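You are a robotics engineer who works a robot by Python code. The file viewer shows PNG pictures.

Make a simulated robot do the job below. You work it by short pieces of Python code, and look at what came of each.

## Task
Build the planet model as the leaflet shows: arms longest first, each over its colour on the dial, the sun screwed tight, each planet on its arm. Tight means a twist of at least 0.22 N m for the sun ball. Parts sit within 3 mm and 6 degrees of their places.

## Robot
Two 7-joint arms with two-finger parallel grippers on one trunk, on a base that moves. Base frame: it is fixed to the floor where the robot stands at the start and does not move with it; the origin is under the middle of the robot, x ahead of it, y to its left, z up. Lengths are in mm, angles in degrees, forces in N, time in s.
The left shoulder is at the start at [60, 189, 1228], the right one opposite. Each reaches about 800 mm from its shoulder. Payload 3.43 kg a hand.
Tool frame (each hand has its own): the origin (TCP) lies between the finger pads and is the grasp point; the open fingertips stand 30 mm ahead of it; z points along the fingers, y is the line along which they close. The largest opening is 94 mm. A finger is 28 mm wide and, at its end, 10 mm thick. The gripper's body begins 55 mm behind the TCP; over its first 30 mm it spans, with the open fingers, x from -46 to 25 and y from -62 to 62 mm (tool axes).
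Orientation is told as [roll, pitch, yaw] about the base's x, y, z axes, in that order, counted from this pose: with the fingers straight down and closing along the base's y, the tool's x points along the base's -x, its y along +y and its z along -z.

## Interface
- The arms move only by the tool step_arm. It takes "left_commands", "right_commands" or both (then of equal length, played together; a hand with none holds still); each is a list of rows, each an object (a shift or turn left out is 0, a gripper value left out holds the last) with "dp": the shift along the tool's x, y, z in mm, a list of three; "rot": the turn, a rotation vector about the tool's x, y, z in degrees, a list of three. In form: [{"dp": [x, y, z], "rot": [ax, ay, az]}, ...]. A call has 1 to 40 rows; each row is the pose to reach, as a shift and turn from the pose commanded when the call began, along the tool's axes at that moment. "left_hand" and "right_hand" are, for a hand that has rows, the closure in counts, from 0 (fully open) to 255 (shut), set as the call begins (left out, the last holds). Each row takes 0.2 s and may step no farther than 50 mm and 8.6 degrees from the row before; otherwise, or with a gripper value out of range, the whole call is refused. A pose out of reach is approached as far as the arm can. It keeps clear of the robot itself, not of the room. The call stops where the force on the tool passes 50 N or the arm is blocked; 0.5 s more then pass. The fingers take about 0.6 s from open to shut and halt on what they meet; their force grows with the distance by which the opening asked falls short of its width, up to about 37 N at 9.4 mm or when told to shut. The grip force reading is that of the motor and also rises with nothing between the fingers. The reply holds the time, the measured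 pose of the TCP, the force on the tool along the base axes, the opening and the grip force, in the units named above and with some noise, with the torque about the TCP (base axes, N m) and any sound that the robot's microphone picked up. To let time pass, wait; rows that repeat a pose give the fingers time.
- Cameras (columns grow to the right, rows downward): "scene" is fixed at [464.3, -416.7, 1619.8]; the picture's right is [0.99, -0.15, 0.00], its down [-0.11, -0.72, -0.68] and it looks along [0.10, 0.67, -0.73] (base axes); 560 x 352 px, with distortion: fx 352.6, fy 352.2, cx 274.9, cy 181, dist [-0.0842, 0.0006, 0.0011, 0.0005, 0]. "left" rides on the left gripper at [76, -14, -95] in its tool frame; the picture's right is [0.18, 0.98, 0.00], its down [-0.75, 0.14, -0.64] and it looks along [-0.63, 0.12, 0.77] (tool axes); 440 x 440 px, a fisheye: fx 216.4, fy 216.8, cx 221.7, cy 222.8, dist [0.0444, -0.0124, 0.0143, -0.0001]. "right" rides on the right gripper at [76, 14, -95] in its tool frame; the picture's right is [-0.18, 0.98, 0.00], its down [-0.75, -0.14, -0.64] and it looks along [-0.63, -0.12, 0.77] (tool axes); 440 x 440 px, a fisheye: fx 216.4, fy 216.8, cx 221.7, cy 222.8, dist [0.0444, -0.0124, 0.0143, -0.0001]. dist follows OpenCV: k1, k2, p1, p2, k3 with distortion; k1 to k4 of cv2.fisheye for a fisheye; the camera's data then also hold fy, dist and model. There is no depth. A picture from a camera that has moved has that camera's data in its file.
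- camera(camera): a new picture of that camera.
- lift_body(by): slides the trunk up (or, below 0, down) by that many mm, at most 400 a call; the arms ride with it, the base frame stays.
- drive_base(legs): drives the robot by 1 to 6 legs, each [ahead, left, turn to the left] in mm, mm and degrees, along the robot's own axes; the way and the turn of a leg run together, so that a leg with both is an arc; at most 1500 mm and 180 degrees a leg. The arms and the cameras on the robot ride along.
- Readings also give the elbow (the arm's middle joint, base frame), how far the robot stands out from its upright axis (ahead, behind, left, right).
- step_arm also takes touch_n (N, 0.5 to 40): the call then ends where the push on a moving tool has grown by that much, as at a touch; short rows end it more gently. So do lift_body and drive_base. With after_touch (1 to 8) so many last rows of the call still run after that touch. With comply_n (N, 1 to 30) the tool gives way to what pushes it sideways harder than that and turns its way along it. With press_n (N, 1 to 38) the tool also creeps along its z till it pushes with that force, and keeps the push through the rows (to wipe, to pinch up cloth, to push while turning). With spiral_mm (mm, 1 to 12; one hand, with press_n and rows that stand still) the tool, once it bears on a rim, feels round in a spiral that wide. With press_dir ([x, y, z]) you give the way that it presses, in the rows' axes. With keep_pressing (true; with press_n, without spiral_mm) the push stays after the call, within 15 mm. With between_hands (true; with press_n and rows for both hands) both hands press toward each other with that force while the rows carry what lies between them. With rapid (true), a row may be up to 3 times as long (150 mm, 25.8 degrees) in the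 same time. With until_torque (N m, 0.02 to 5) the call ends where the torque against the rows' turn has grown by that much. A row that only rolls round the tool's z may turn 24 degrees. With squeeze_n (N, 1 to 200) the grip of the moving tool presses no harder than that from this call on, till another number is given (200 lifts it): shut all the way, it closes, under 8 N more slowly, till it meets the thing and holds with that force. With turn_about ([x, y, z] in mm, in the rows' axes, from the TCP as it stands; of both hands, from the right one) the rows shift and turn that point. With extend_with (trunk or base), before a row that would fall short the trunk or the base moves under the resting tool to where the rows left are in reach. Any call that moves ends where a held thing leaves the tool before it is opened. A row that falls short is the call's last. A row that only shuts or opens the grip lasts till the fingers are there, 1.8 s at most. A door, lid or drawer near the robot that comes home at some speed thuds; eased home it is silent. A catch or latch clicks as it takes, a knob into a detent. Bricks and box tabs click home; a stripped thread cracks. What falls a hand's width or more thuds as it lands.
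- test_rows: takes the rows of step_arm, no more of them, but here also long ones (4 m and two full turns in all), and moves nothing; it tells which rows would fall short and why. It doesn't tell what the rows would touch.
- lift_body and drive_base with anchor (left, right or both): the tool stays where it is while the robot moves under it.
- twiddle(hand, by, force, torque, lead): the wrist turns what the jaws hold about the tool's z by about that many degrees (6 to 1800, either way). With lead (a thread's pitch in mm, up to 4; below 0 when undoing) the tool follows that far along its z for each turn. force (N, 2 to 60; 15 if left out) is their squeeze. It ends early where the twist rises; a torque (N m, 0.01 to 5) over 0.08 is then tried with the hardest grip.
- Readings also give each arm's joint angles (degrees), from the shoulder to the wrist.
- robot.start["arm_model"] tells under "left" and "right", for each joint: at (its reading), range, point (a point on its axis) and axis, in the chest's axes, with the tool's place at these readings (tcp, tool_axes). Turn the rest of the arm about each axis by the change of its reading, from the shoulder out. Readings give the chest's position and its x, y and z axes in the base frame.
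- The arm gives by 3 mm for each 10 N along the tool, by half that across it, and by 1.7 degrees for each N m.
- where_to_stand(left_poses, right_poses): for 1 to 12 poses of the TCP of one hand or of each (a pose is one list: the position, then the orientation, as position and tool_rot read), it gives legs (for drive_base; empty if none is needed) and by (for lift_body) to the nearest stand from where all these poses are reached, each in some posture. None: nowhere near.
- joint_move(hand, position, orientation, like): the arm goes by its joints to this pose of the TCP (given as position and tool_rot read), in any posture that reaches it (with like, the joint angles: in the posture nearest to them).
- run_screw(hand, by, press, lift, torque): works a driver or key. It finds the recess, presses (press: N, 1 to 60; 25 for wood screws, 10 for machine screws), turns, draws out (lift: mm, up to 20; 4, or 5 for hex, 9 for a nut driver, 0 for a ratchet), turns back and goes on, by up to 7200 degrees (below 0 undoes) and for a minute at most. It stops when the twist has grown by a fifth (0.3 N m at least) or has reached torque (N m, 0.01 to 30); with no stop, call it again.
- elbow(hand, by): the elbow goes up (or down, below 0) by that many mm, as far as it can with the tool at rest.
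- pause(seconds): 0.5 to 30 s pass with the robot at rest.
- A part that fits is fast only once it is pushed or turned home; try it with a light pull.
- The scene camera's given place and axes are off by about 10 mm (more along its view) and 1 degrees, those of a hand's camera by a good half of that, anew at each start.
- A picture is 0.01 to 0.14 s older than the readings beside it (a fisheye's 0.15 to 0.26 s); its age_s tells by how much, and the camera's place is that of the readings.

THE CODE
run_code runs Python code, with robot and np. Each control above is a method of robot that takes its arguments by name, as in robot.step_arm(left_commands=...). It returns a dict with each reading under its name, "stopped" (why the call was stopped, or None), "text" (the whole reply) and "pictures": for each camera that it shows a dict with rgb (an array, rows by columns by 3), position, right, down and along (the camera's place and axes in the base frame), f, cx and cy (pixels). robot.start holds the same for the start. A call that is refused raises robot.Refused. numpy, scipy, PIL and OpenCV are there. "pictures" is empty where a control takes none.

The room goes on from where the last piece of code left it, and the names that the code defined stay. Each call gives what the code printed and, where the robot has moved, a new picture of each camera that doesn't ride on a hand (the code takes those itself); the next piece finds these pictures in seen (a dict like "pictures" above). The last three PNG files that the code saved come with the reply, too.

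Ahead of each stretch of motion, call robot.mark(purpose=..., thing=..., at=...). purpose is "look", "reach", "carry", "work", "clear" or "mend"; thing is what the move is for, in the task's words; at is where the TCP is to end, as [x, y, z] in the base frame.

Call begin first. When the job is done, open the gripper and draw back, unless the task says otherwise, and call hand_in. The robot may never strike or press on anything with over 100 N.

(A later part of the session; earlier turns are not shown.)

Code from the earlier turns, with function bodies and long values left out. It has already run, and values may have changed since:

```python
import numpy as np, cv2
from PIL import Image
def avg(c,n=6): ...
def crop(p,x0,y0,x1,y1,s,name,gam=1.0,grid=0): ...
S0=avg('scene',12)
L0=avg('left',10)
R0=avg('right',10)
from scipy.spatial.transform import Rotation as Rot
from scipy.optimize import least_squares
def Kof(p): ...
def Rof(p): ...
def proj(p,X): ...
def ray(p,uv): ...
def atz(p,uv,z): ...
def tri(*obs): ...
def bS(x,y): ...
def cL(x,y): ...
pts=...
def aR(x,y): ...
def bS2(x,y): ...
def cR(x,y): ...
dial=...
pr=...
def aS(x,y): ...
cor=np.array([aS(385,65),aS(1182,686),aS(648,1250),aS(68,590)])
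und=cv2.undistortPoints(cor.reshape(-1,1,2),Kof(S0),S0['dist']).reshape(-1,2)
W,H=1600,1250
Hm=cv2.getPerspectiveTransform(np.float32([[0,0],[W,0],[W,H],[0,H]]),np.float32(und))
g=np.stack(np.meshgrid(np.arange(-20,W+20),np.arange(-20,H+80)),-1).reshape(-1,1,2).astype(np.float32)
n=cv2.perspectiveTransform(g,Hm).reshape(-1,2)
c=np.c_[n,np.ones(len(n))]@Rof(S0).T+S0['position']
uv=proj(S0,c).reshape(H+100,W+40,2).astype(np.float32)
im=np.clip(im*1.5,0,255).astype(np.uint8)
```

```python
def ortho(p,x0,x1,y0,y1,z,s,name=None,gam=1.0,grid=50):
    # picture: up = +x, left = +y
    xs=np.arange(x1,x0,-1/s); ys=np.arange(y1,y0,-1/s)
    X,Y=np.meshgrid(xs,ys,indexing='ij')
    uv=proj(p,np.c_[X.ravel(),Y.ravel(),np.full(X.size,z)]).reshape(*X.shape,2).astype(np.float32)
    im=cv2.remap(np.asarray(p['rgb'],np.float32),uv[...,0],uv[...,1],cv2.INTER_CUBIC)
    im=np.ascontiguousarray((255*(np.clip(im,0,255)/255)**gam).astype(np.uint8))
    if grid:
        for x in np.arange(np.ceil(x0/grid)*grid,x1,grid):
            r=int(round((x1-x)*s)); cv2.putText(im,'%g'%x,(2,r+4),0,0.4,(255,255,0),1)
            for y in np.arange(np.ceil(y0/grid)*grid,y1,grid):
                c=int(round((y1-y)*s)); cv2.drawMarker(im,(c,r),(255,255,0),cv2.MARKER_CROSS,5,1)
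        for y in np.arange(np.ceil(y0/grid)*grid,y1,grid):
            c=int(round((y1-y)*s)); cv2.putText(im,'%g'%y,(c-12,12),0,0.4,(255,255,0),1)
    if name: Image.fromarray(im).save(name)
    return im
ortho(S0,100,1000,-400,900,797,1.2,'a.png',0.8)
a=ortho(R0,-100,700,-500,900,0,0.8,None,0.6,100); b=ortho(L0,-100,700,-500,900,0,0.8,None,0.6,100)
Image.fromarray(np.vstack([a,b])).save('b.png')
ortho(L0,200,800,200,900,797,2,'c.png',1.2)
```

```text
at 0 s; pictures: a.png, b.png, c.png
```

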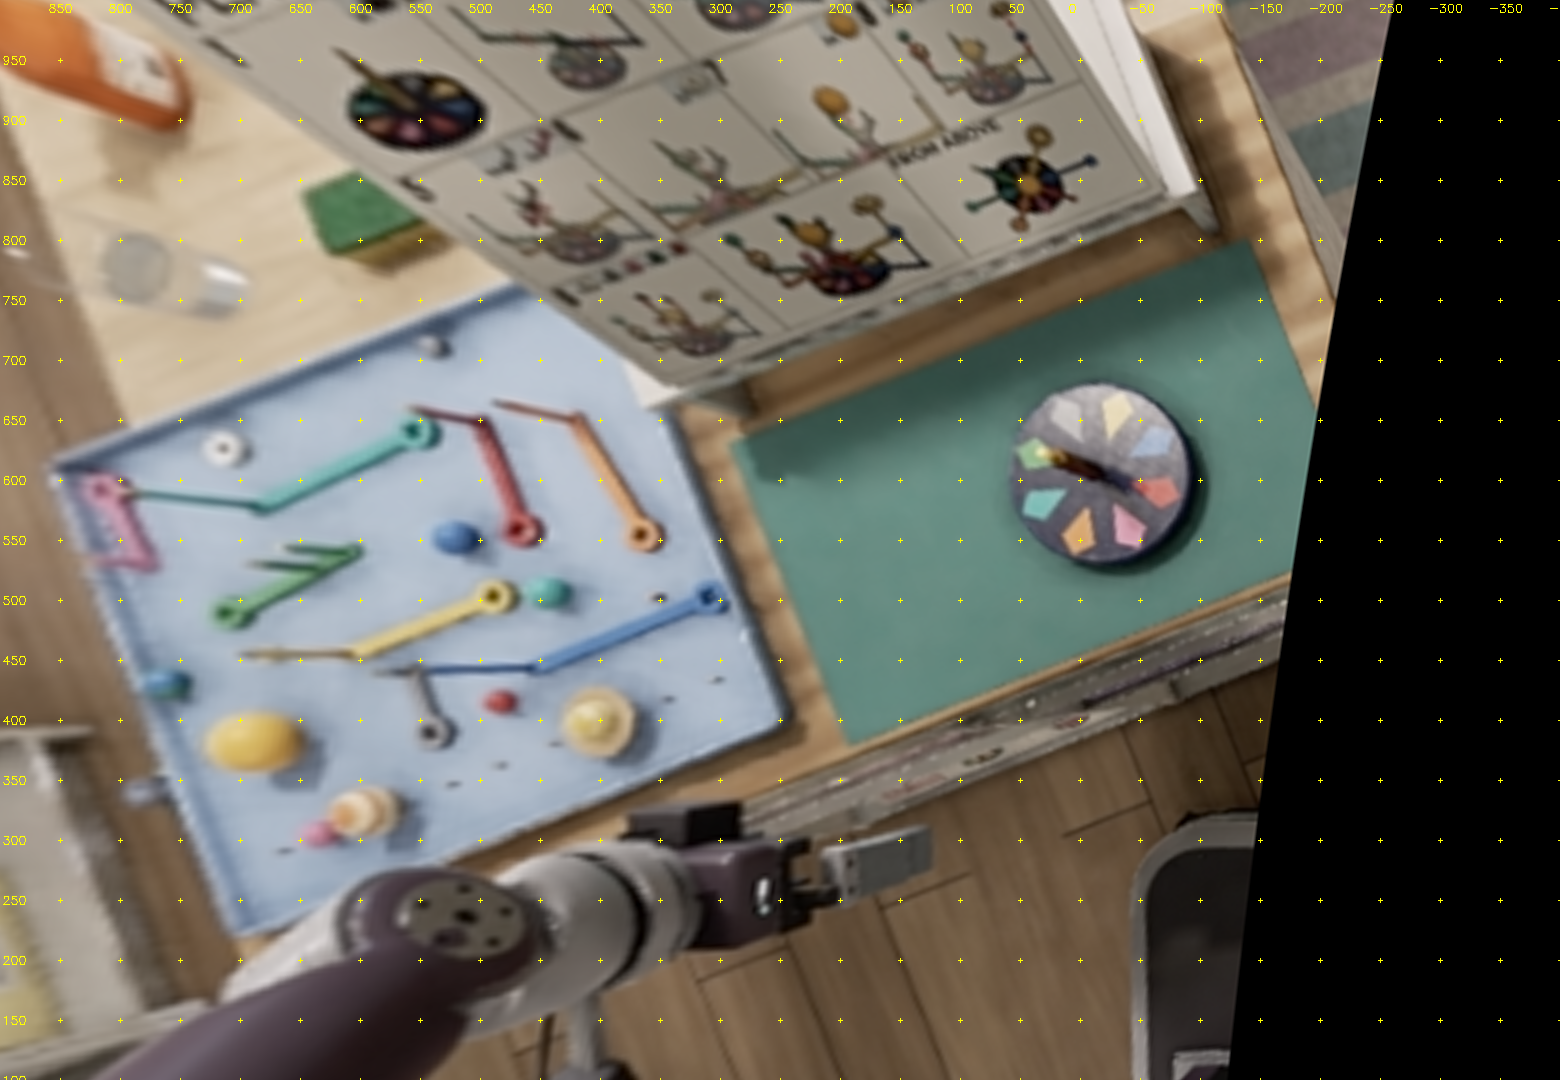

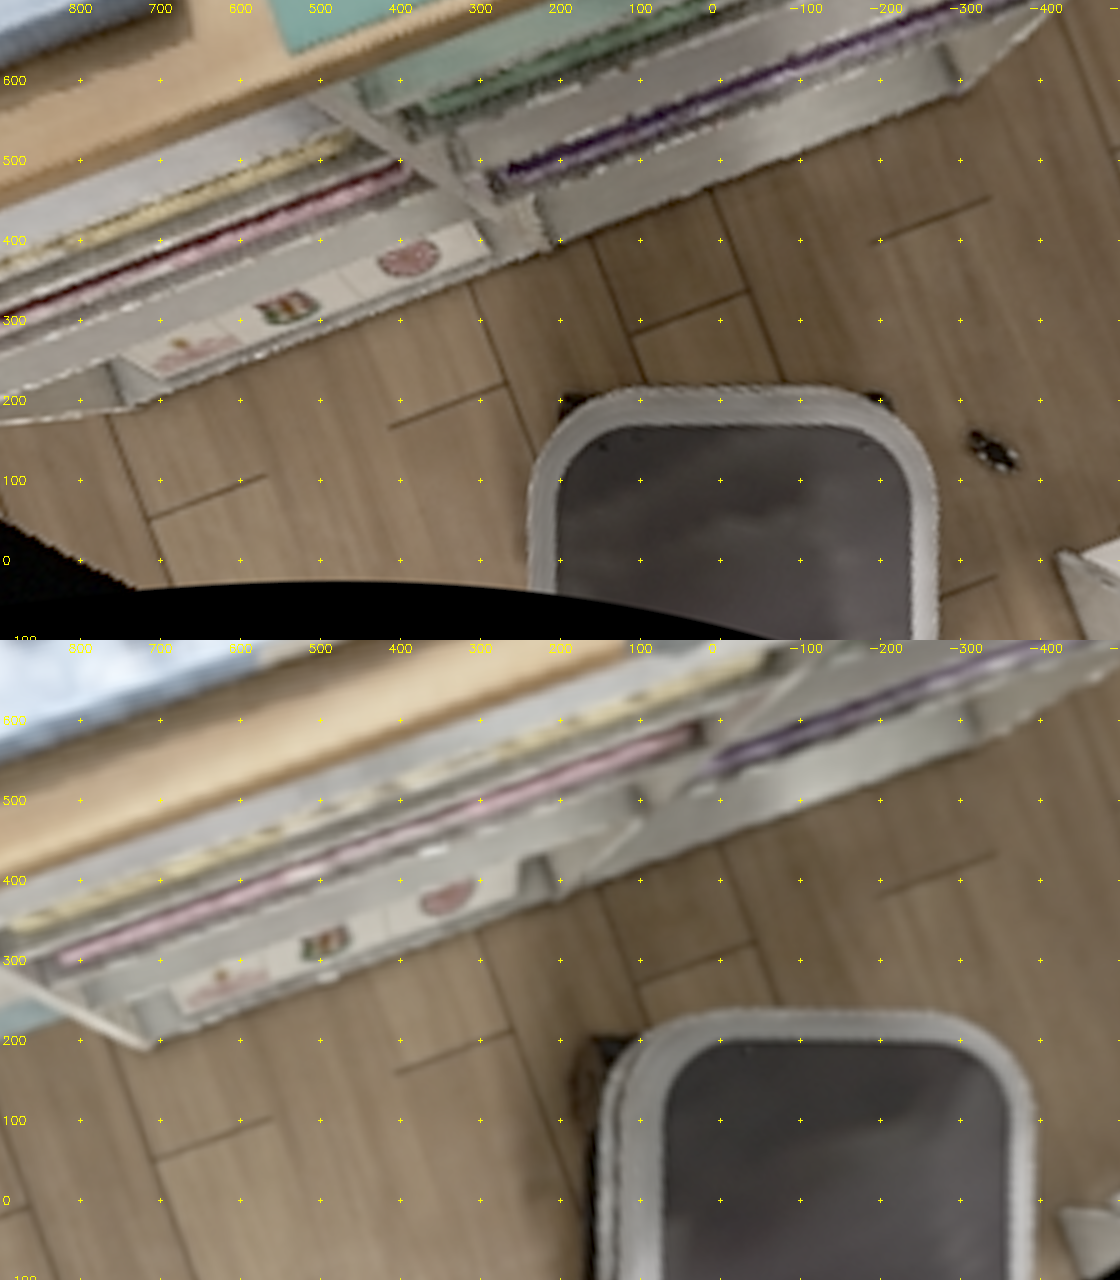

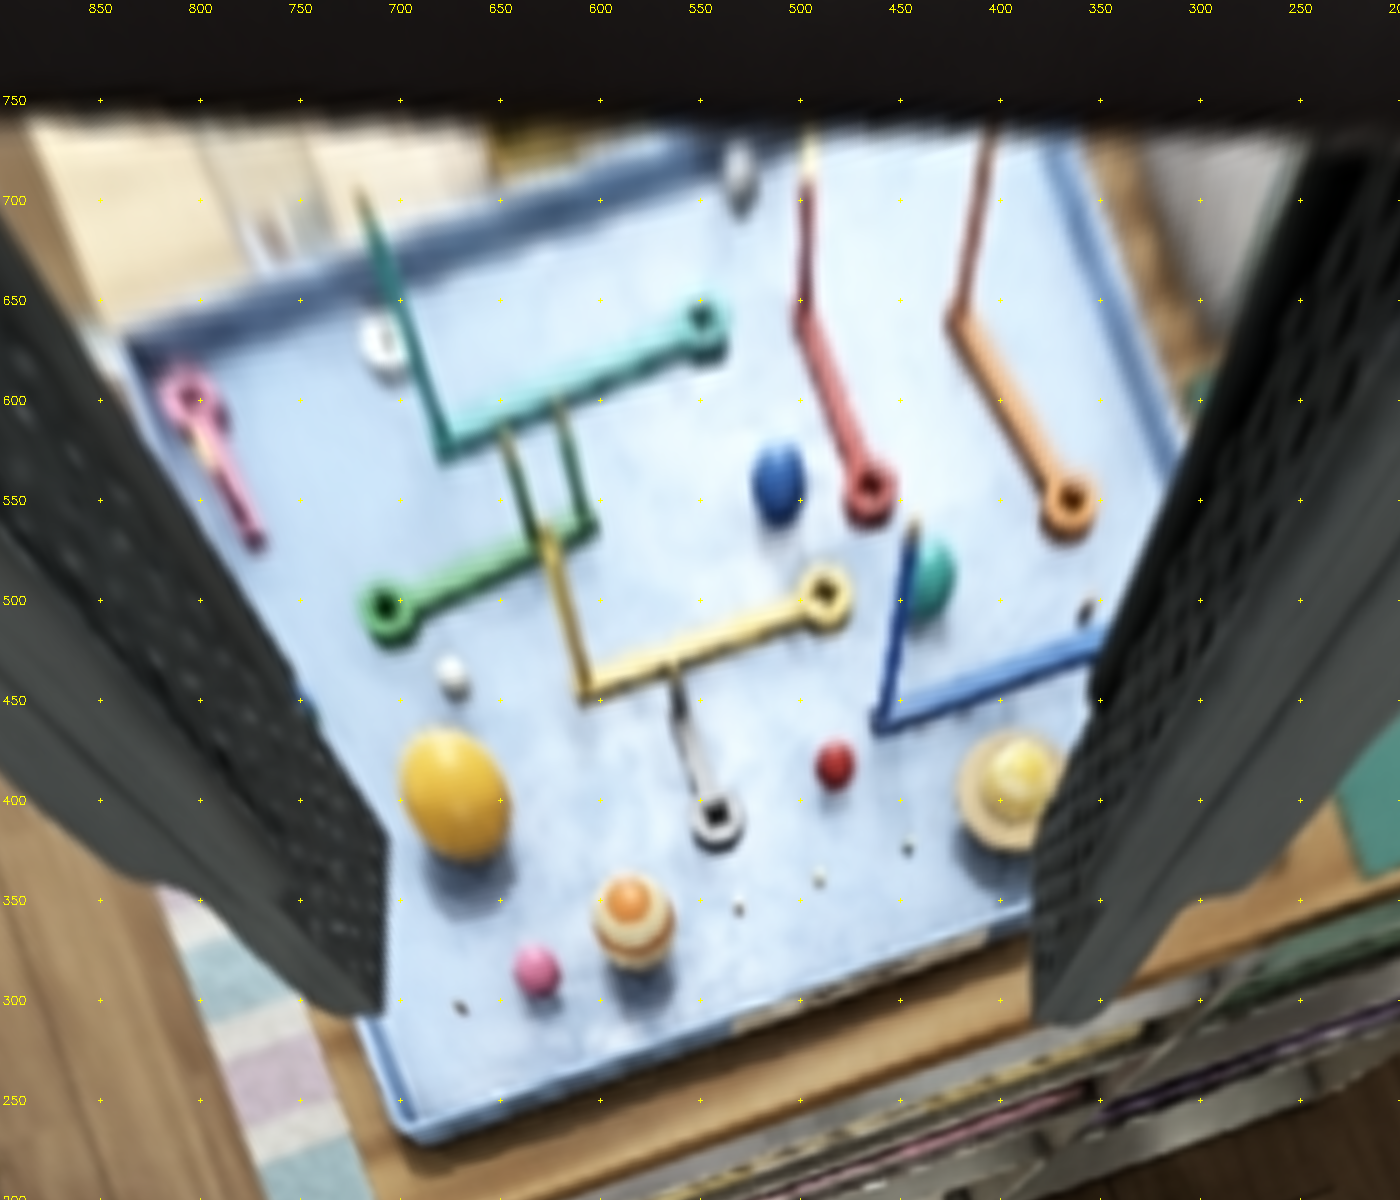

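```python
R00=np.diag([-1.,1,-1])
def Rtool(rpy): return Rot.from_euler('xyz',rpy,degrees=True).as_matrix()@R00
def rpy(R): return Rot.from_matrix(R@R00).as_euler('xyz',degrees=True)
def Rz(a): return Rot.from_euler('z',a,degrees=True).as_matrix()
def dirv(a): return np.array([np.cos(np.radians(a)),np.sin(np.radians(a)),0])
def Ryt(yaw,tilt=0):  # tilt>0: fingers lean toward the yaw direction (camera side goes down)
    return Rtool([0,-tilt,yaw])
AM=robot.start['arm_model']
def fk(hand,q):
    m=AM[hand]; R=np.eye(3); t=np.zeros(3); pts=[]
    for i in range(7):
        a=np.array(m['axis'][i]); a=a/np.linalg.norm(a); p=np.array(m['point'][i]); pts.append(R@p+t)
        Ri=Rot.from_rotvec(a*np.radians(q[i]-m['at'][i])).as_matrix()
        t=t+R@(p-Ri@p); R=R@Ri
    return R@np.array(m['tcp'])+t,R@np.array(m['tool_axes']).T,np.array(pts)
def ik(hand,P,R,stand,q0=None):
    x,y,h,z=stand; C=Rz(h); p=C.T@(np.array(P)-[x,y,z]); Rc=C.T@R
    rg=np.array(AM[hand]['range']); lo=rg[:,0]+2; hi=rg[:,1]-2
    if q0 is None:
        s=1 if hand=='left' else -1
        az=np.degrees(np.arctan2(p[1]-189*s,p[0]-60)); yw=rpy(Rc)[2]
        q0=np.array([s*az,50,15,70,0,40,((yw-az+180)%360-180)])
    q0=np.clip(q0,lo+1,hi-1)
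    def f(q):
        a,B,_=fk(hand,q); return np.r_[a-p,200*Rot.from_matrix(B@Rc.T).as_rotvec(),1e-3*(q-q0)]
    s=least_squares(f,q0,bounds=(lo,hi)); e=f(s.x)
    return s.x,np.linalg.norm(e[:3]),np.degrees(np.linalg.norm(e[3:6])/200)
D=np.array([602,-25,0.])
tests={'blue':([488,330,835],113,0),'teal':([625,575,835],113,0),'yellow':([490,512,835],113,0),'orange':([583,375,835],28,0),'red':([590,470,835],20,0),'green':([503,665,835],-67,0),
'pink':([555,785,835],203,-30),'grey':([420,550,835],23,0),'washer':([622,698,830],48,17),'sun':([384,655,830],66,0),'merc':([707,525,830],29,12),'earth':([425,750,830],66,8),'saturn':([395,375,830],34,15),
'Pblue':(D+35*dirv(-62)+[0,0,840],-62,0),'PblueH':(D+35*dirv(-62)+[0,0,950],-62,0),'Pteal':(D+35*dirv(118)+[0,0,850],118,0),'Por':(D+35*dirv(163)+[0,0,865],163,0),'PyelH':(D+35*dirv(-17)+[0,0,950],-17,0),'Ppink':(D+35*dirv(208)+[0,0,900],208,-30),
'Psun':(D+[0,0,930],-34,0),'Pnep':(D+170*dirv(-62)+[0,0,930],-41,20),'Psat':(D+135*dirv(-17)+[0,0,930],-30,15)}
for stand in [(70,92,-22.6,1228),(70,92,-22.6,1280)]:
    print(stand)
    for k,(P,yw,tl) in tests.items():
        q,e,er=ik('left',P,Ryt(yw,tl),stand); print('%-8s'%k,q.round(0),round(e,1),round(er,1))
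ps=[robot.camera(camera='left') for i in range(8)]
print(ps[0].keys()); print(np.array([np.r_[r['pictures']['left']['position'],r['pictures']['left']['along']*1000] for r in ps]))
```

```text
(70, 92, -22.6, 1228)
blue     [39. 47. 40. 94. -2. -1. 98.] 0.0 0.0
teal     [60. 89.  3. 39.  0. 49. 75.] 0.0 0.0
yellow   [65. 57. 30. 78.  0. 15. 70.] 0.0 0.0
orange   [42. 58. 28. 76.  0. 17.  9.] 0.0 0.0
red      [ 53.  66.  22.  67.   0.  26. -10.] 0.0 0.0
green    [  77.   81.    9.   48.   -0.   42. -121.] 0.0 0.0
pink     [ 85. 111. -12.  20.  29.  39. 122.] 9.1 1.9
grey     [ 77.  54.  32.  82.  -0.  12. -31.] 0.0 0.0
washer   [ 69. 110. -12.  20.  -0.  45.   1.] 3.2 0.7
sun      [88. 66. 22. 66. -0. 26.  0.] 0.0 0.0
merc     [52. 90.  3. 37.  0. 37. -0.] 0.0 0.0
earth    [88. 85.  8. 44. -0. 36.  0.] 0.0 0.0
saturn   [ 56.  39.  60. 102.   0. -36.   0.] 0.0 0.0
Pblue    [-13.  78.  11.  50.   0.  40. -27.] 0.0 0.0
PblueH   [-13.  60.  13.  62.   0.  45. -27.] 0.0 0.0
Pteal    [ -9.  63.  22.  68.   0.  27. 149.] 0.0 0.0
Por      [ -12.   60.   23.   71.    0.   27. -163.] 0.0 0.0
PyelH    [-10.  61.  12.  61.   0.  46.  15.] 0.0 0.0
Ppink    [-27.  46.  47.  56. -55.  36. -55.] 0.0 0.0
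Psun     [-11.  56.  17.  69.   0.  37.  -1.] 0.0 0.0
Pnep     [-18.  83.   1.  37.   0.  39.  -1.] 0.0 0.0
Psat     [-7. 79.  3. 41.  0. 42. -0.] 0.0 0.0
(70, 92, -22.6, 1280)
blue     [39. 57. 41. 85. -1. -3. 97.] 0.0 0.0
teal     [ 60. 110. -12.  30.   0.  53.  75.] 1.0 0.3
yellow   [65. 67. 29. 71.  0. 14. 70.] 0.0 0.0
orange   [42. 68. 27. 69.  0. 16.  9.] 0.0 0.0
red      [ 53.  76.  20.  59.   0.  25. -10.] 0.0 0.0
green    [  77.   95.    4.   38.   -0.   44. -121.] 0.0 0.0
pink     [ 84. 116. -12.  20.  32.  32. 118.] 24.1 4.4
grey     [ 77.  64.  31.  74.  -0.  10. -31.] 0.0 0.0
washer   [ 69. 115. -12.  20.  -1.  37.   1.] 16.2 3.3
sun      [88. 77. 20. 59. -0. 25.  0.] 0.0 0.0
merc     [ 52. 115. -12.  20.   0.  45.  -0.] 1.4 0.3
earth    [ 88. 100.   0.  32.  -0.  39.   0.] 0.0 0.0
saturn   [ 56.  51.  60.  92.   0. -38.   0.] 0.0 0.0
Pblue    [-13.  90.   7.  42.   0.  41. -27.] 0.0 0.0
PblueH   [-13.  68.  13.  57.   0.  42. -27.] 0.0 0.0
Pteal    [ -9.  73.  21.  61.   0.  25. 149.] 0.0 0.0
Por      [ -12.   69.   22.   64.    0.   25. -163.] 0.0 0.0
PyelH    [-10.  69.  12.  57.   0.  43.  15.] 0.0 0.0
Ppink    [-27.  56.  49.  47. -57.  36. -53.] 0.0 0.0
Psun     [-11.  64.  18.  64.   0.  34.  -1.] 0.0 0.0
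Pnep     [-18.  98.  -6.  26.   0.  42.  -1.] 0.0 0.0
Psat     [-7. 90. -0. 34.  0. 42. -0.] 0.0 0.0
dict_keys(['stopped', 'text', 'taken', 'pictures'])
[[  96.4  513.2 1182.2  630.2  116.9 -767.5]
 [  96.4  513.2 1182.2  630.2  116.9 -767.5]
 [  96.4  513.2 1182.2  630.2  116.9 -767.5]
 [  96.4  513.2 1182.2  630.2  116.9 -767.5]
 [  96.4  513.2 1182.2  630.2  116.9 -767.5]
 [  96.4  513.2 1182.2  630.2  116.9 -767.5]
 [  96.4  513.2 1182.2  630.2  116.9 -767.5]
 [  96.4  513.2 1182.2  630.2  116.9 -767.5]]
at 0 s; pictures: none, as the robot has not moved
```

```python
ST={}; LOG=[]; IMG={}
def upd(r):
    for k,v in r.items():
        if k not in('pictures','text'): ST[k]=v
    LOG.append({k:v for k,v in r.items() if k!='pictures'})
    return r
upd(robot.start)
def pose(h): return np.array(ST[h+'_position'],float),Rtool(ST[h+'_tool_rot'])
def show(h):
    print(h,'pos',ST[h+'_position'],'rot',ST[h+'_tool_rot'],'F',ST[h+'_force'],'M',ST[h+'_moment'],'w',ST[h+'_width'],'ff',ST[h+'_finger_force'],'q',ST[h+'_joint angles'],'stop',ST['stopped'],'t',ST['time'])
def snap(c,name,n=6):
    p=avg(c,n)
    if c!='scene':
        p['tcp'],p['Rt']=pose(c); p['w']=ST[c+'_width']
    p['cam']=c; IMG[name]=p; return p
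for nm,p,c in(('S0',S0,'scene'),('L0',L0,'left'),('R0',R0,'right')):
    p['cam']=c; IMG[nm]=p
    if c!='scene': p['tcp'],p['Rt']=pose(c); p['w']=94
robot.mark(purpose='reach',thing='blue arm (longest)',at=[434,513,1088])
r=upd(robot.drive_base(legs=[[51,104,-22.6]])); print(r['text'])
L1=snap('left','L1'); R1=snap('right','R1')
crop(L1,0,0,440,440,3,'a.png',1.1,20); crop(R1,0,0,440,440,3,'b.png',0.9,20)
```

```text
time: 2.0
left_position: [434.4, 514.0, 1086.7]
left_tool_rot: [-0.2, 0.2, -22.4]
left_force: [0.1, 0.0, 0.0]
left_moment: [-0.04, 0.01, -0.04]
left_width: 94.0
left_finger_force: 0.0
left_joint angles: [71.6, 18.4, 15.8, 109.3, -0.1, 36.6, -71.5]
left_elbow: [306.6, 368.6, 1491.2]
right_position: [404.7, -13.4, 1038.0]
right_tool_rot: [-0.2, 0.1, -22.3]
right_force: [0.3, -0.1, 0.5]
right_moment: [0.02, 0.05, -0.04]
right_width: 93.9
right_finger_force: 0.1
right_joint angles: [-36.9, 22.9, 21.7, 106.2, 0.0, 29.2, 36.9]
right_elbow: [246.8, -55.4, 1460.1]
trunk travel left (down, up): [-800.0, 190.0]
robot x, y, heading: [72.3, 92.0, -22.4]
stands out: [404.0, 254.0, 592.0, 278.0]
chest position: [72.0, 92.9, 1227.1]
chest axes: [[0.924, -0.3824, -0.0012], [0.3824, 0.924, -0.0022], [0.0019, 0.0016, 1.0]]
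at 2 s; pictures: scene, a.png, b.png
```

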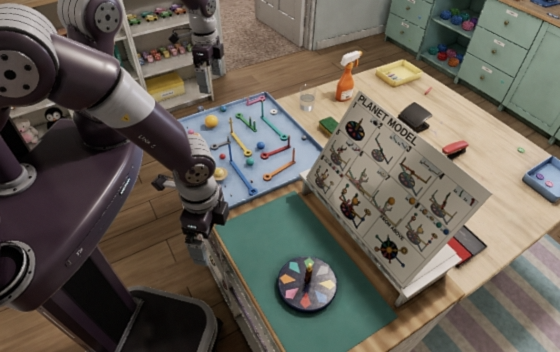

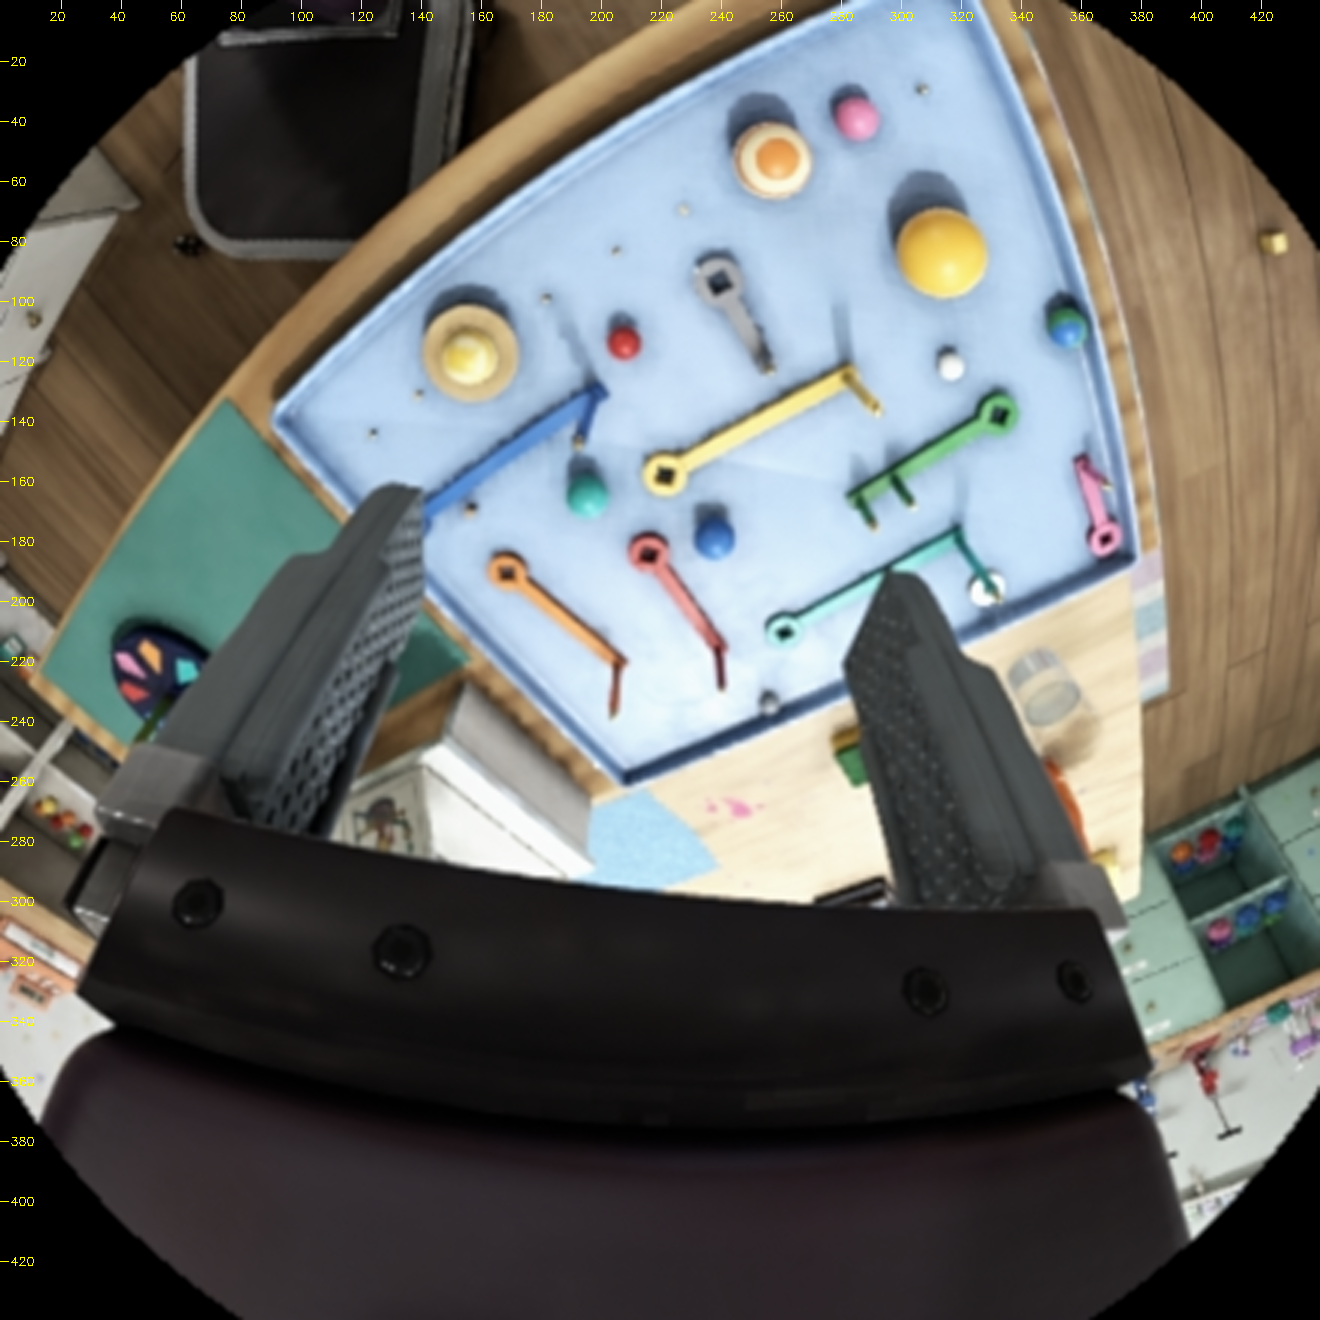

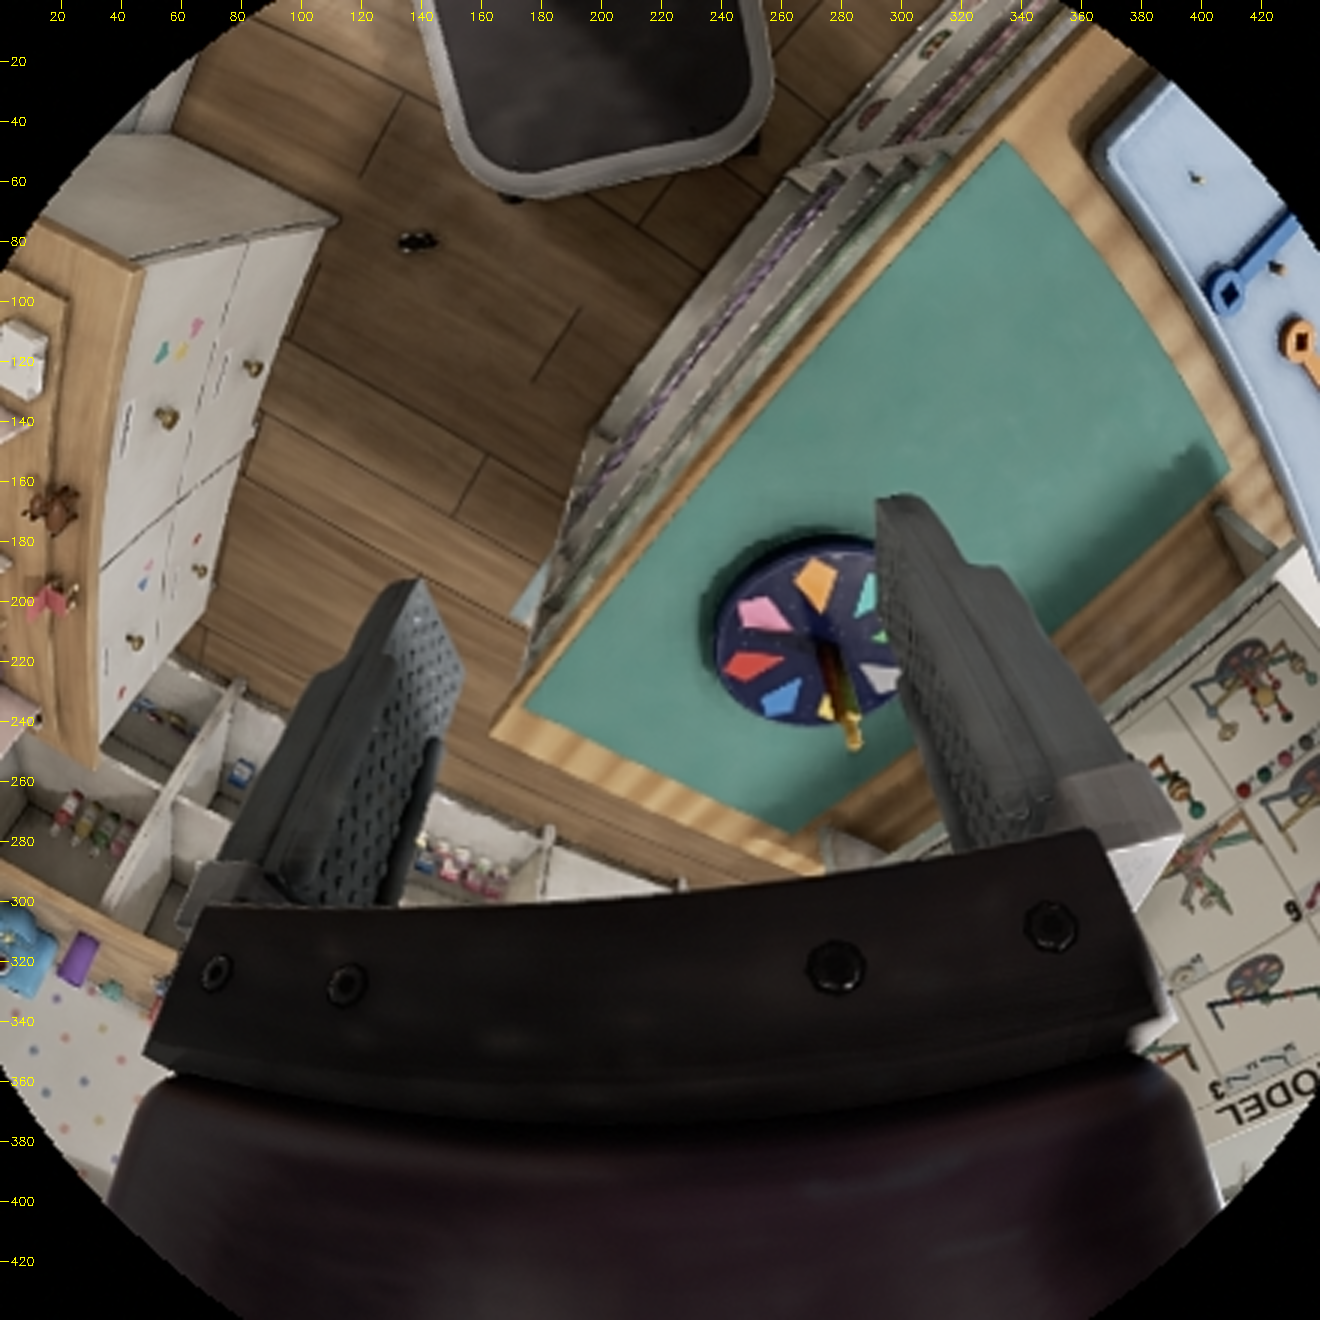

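```python
crop(L1,130,10,390,265,6,'a.png',1.3,10); crop(R1,225,160,325,260,10,'b.png',0.8,10); crop(R1,320,20,440,340,4,'c.png',0.8,10)
```

```text
at 2 s; pictures: a.png, b.png, c.png
```

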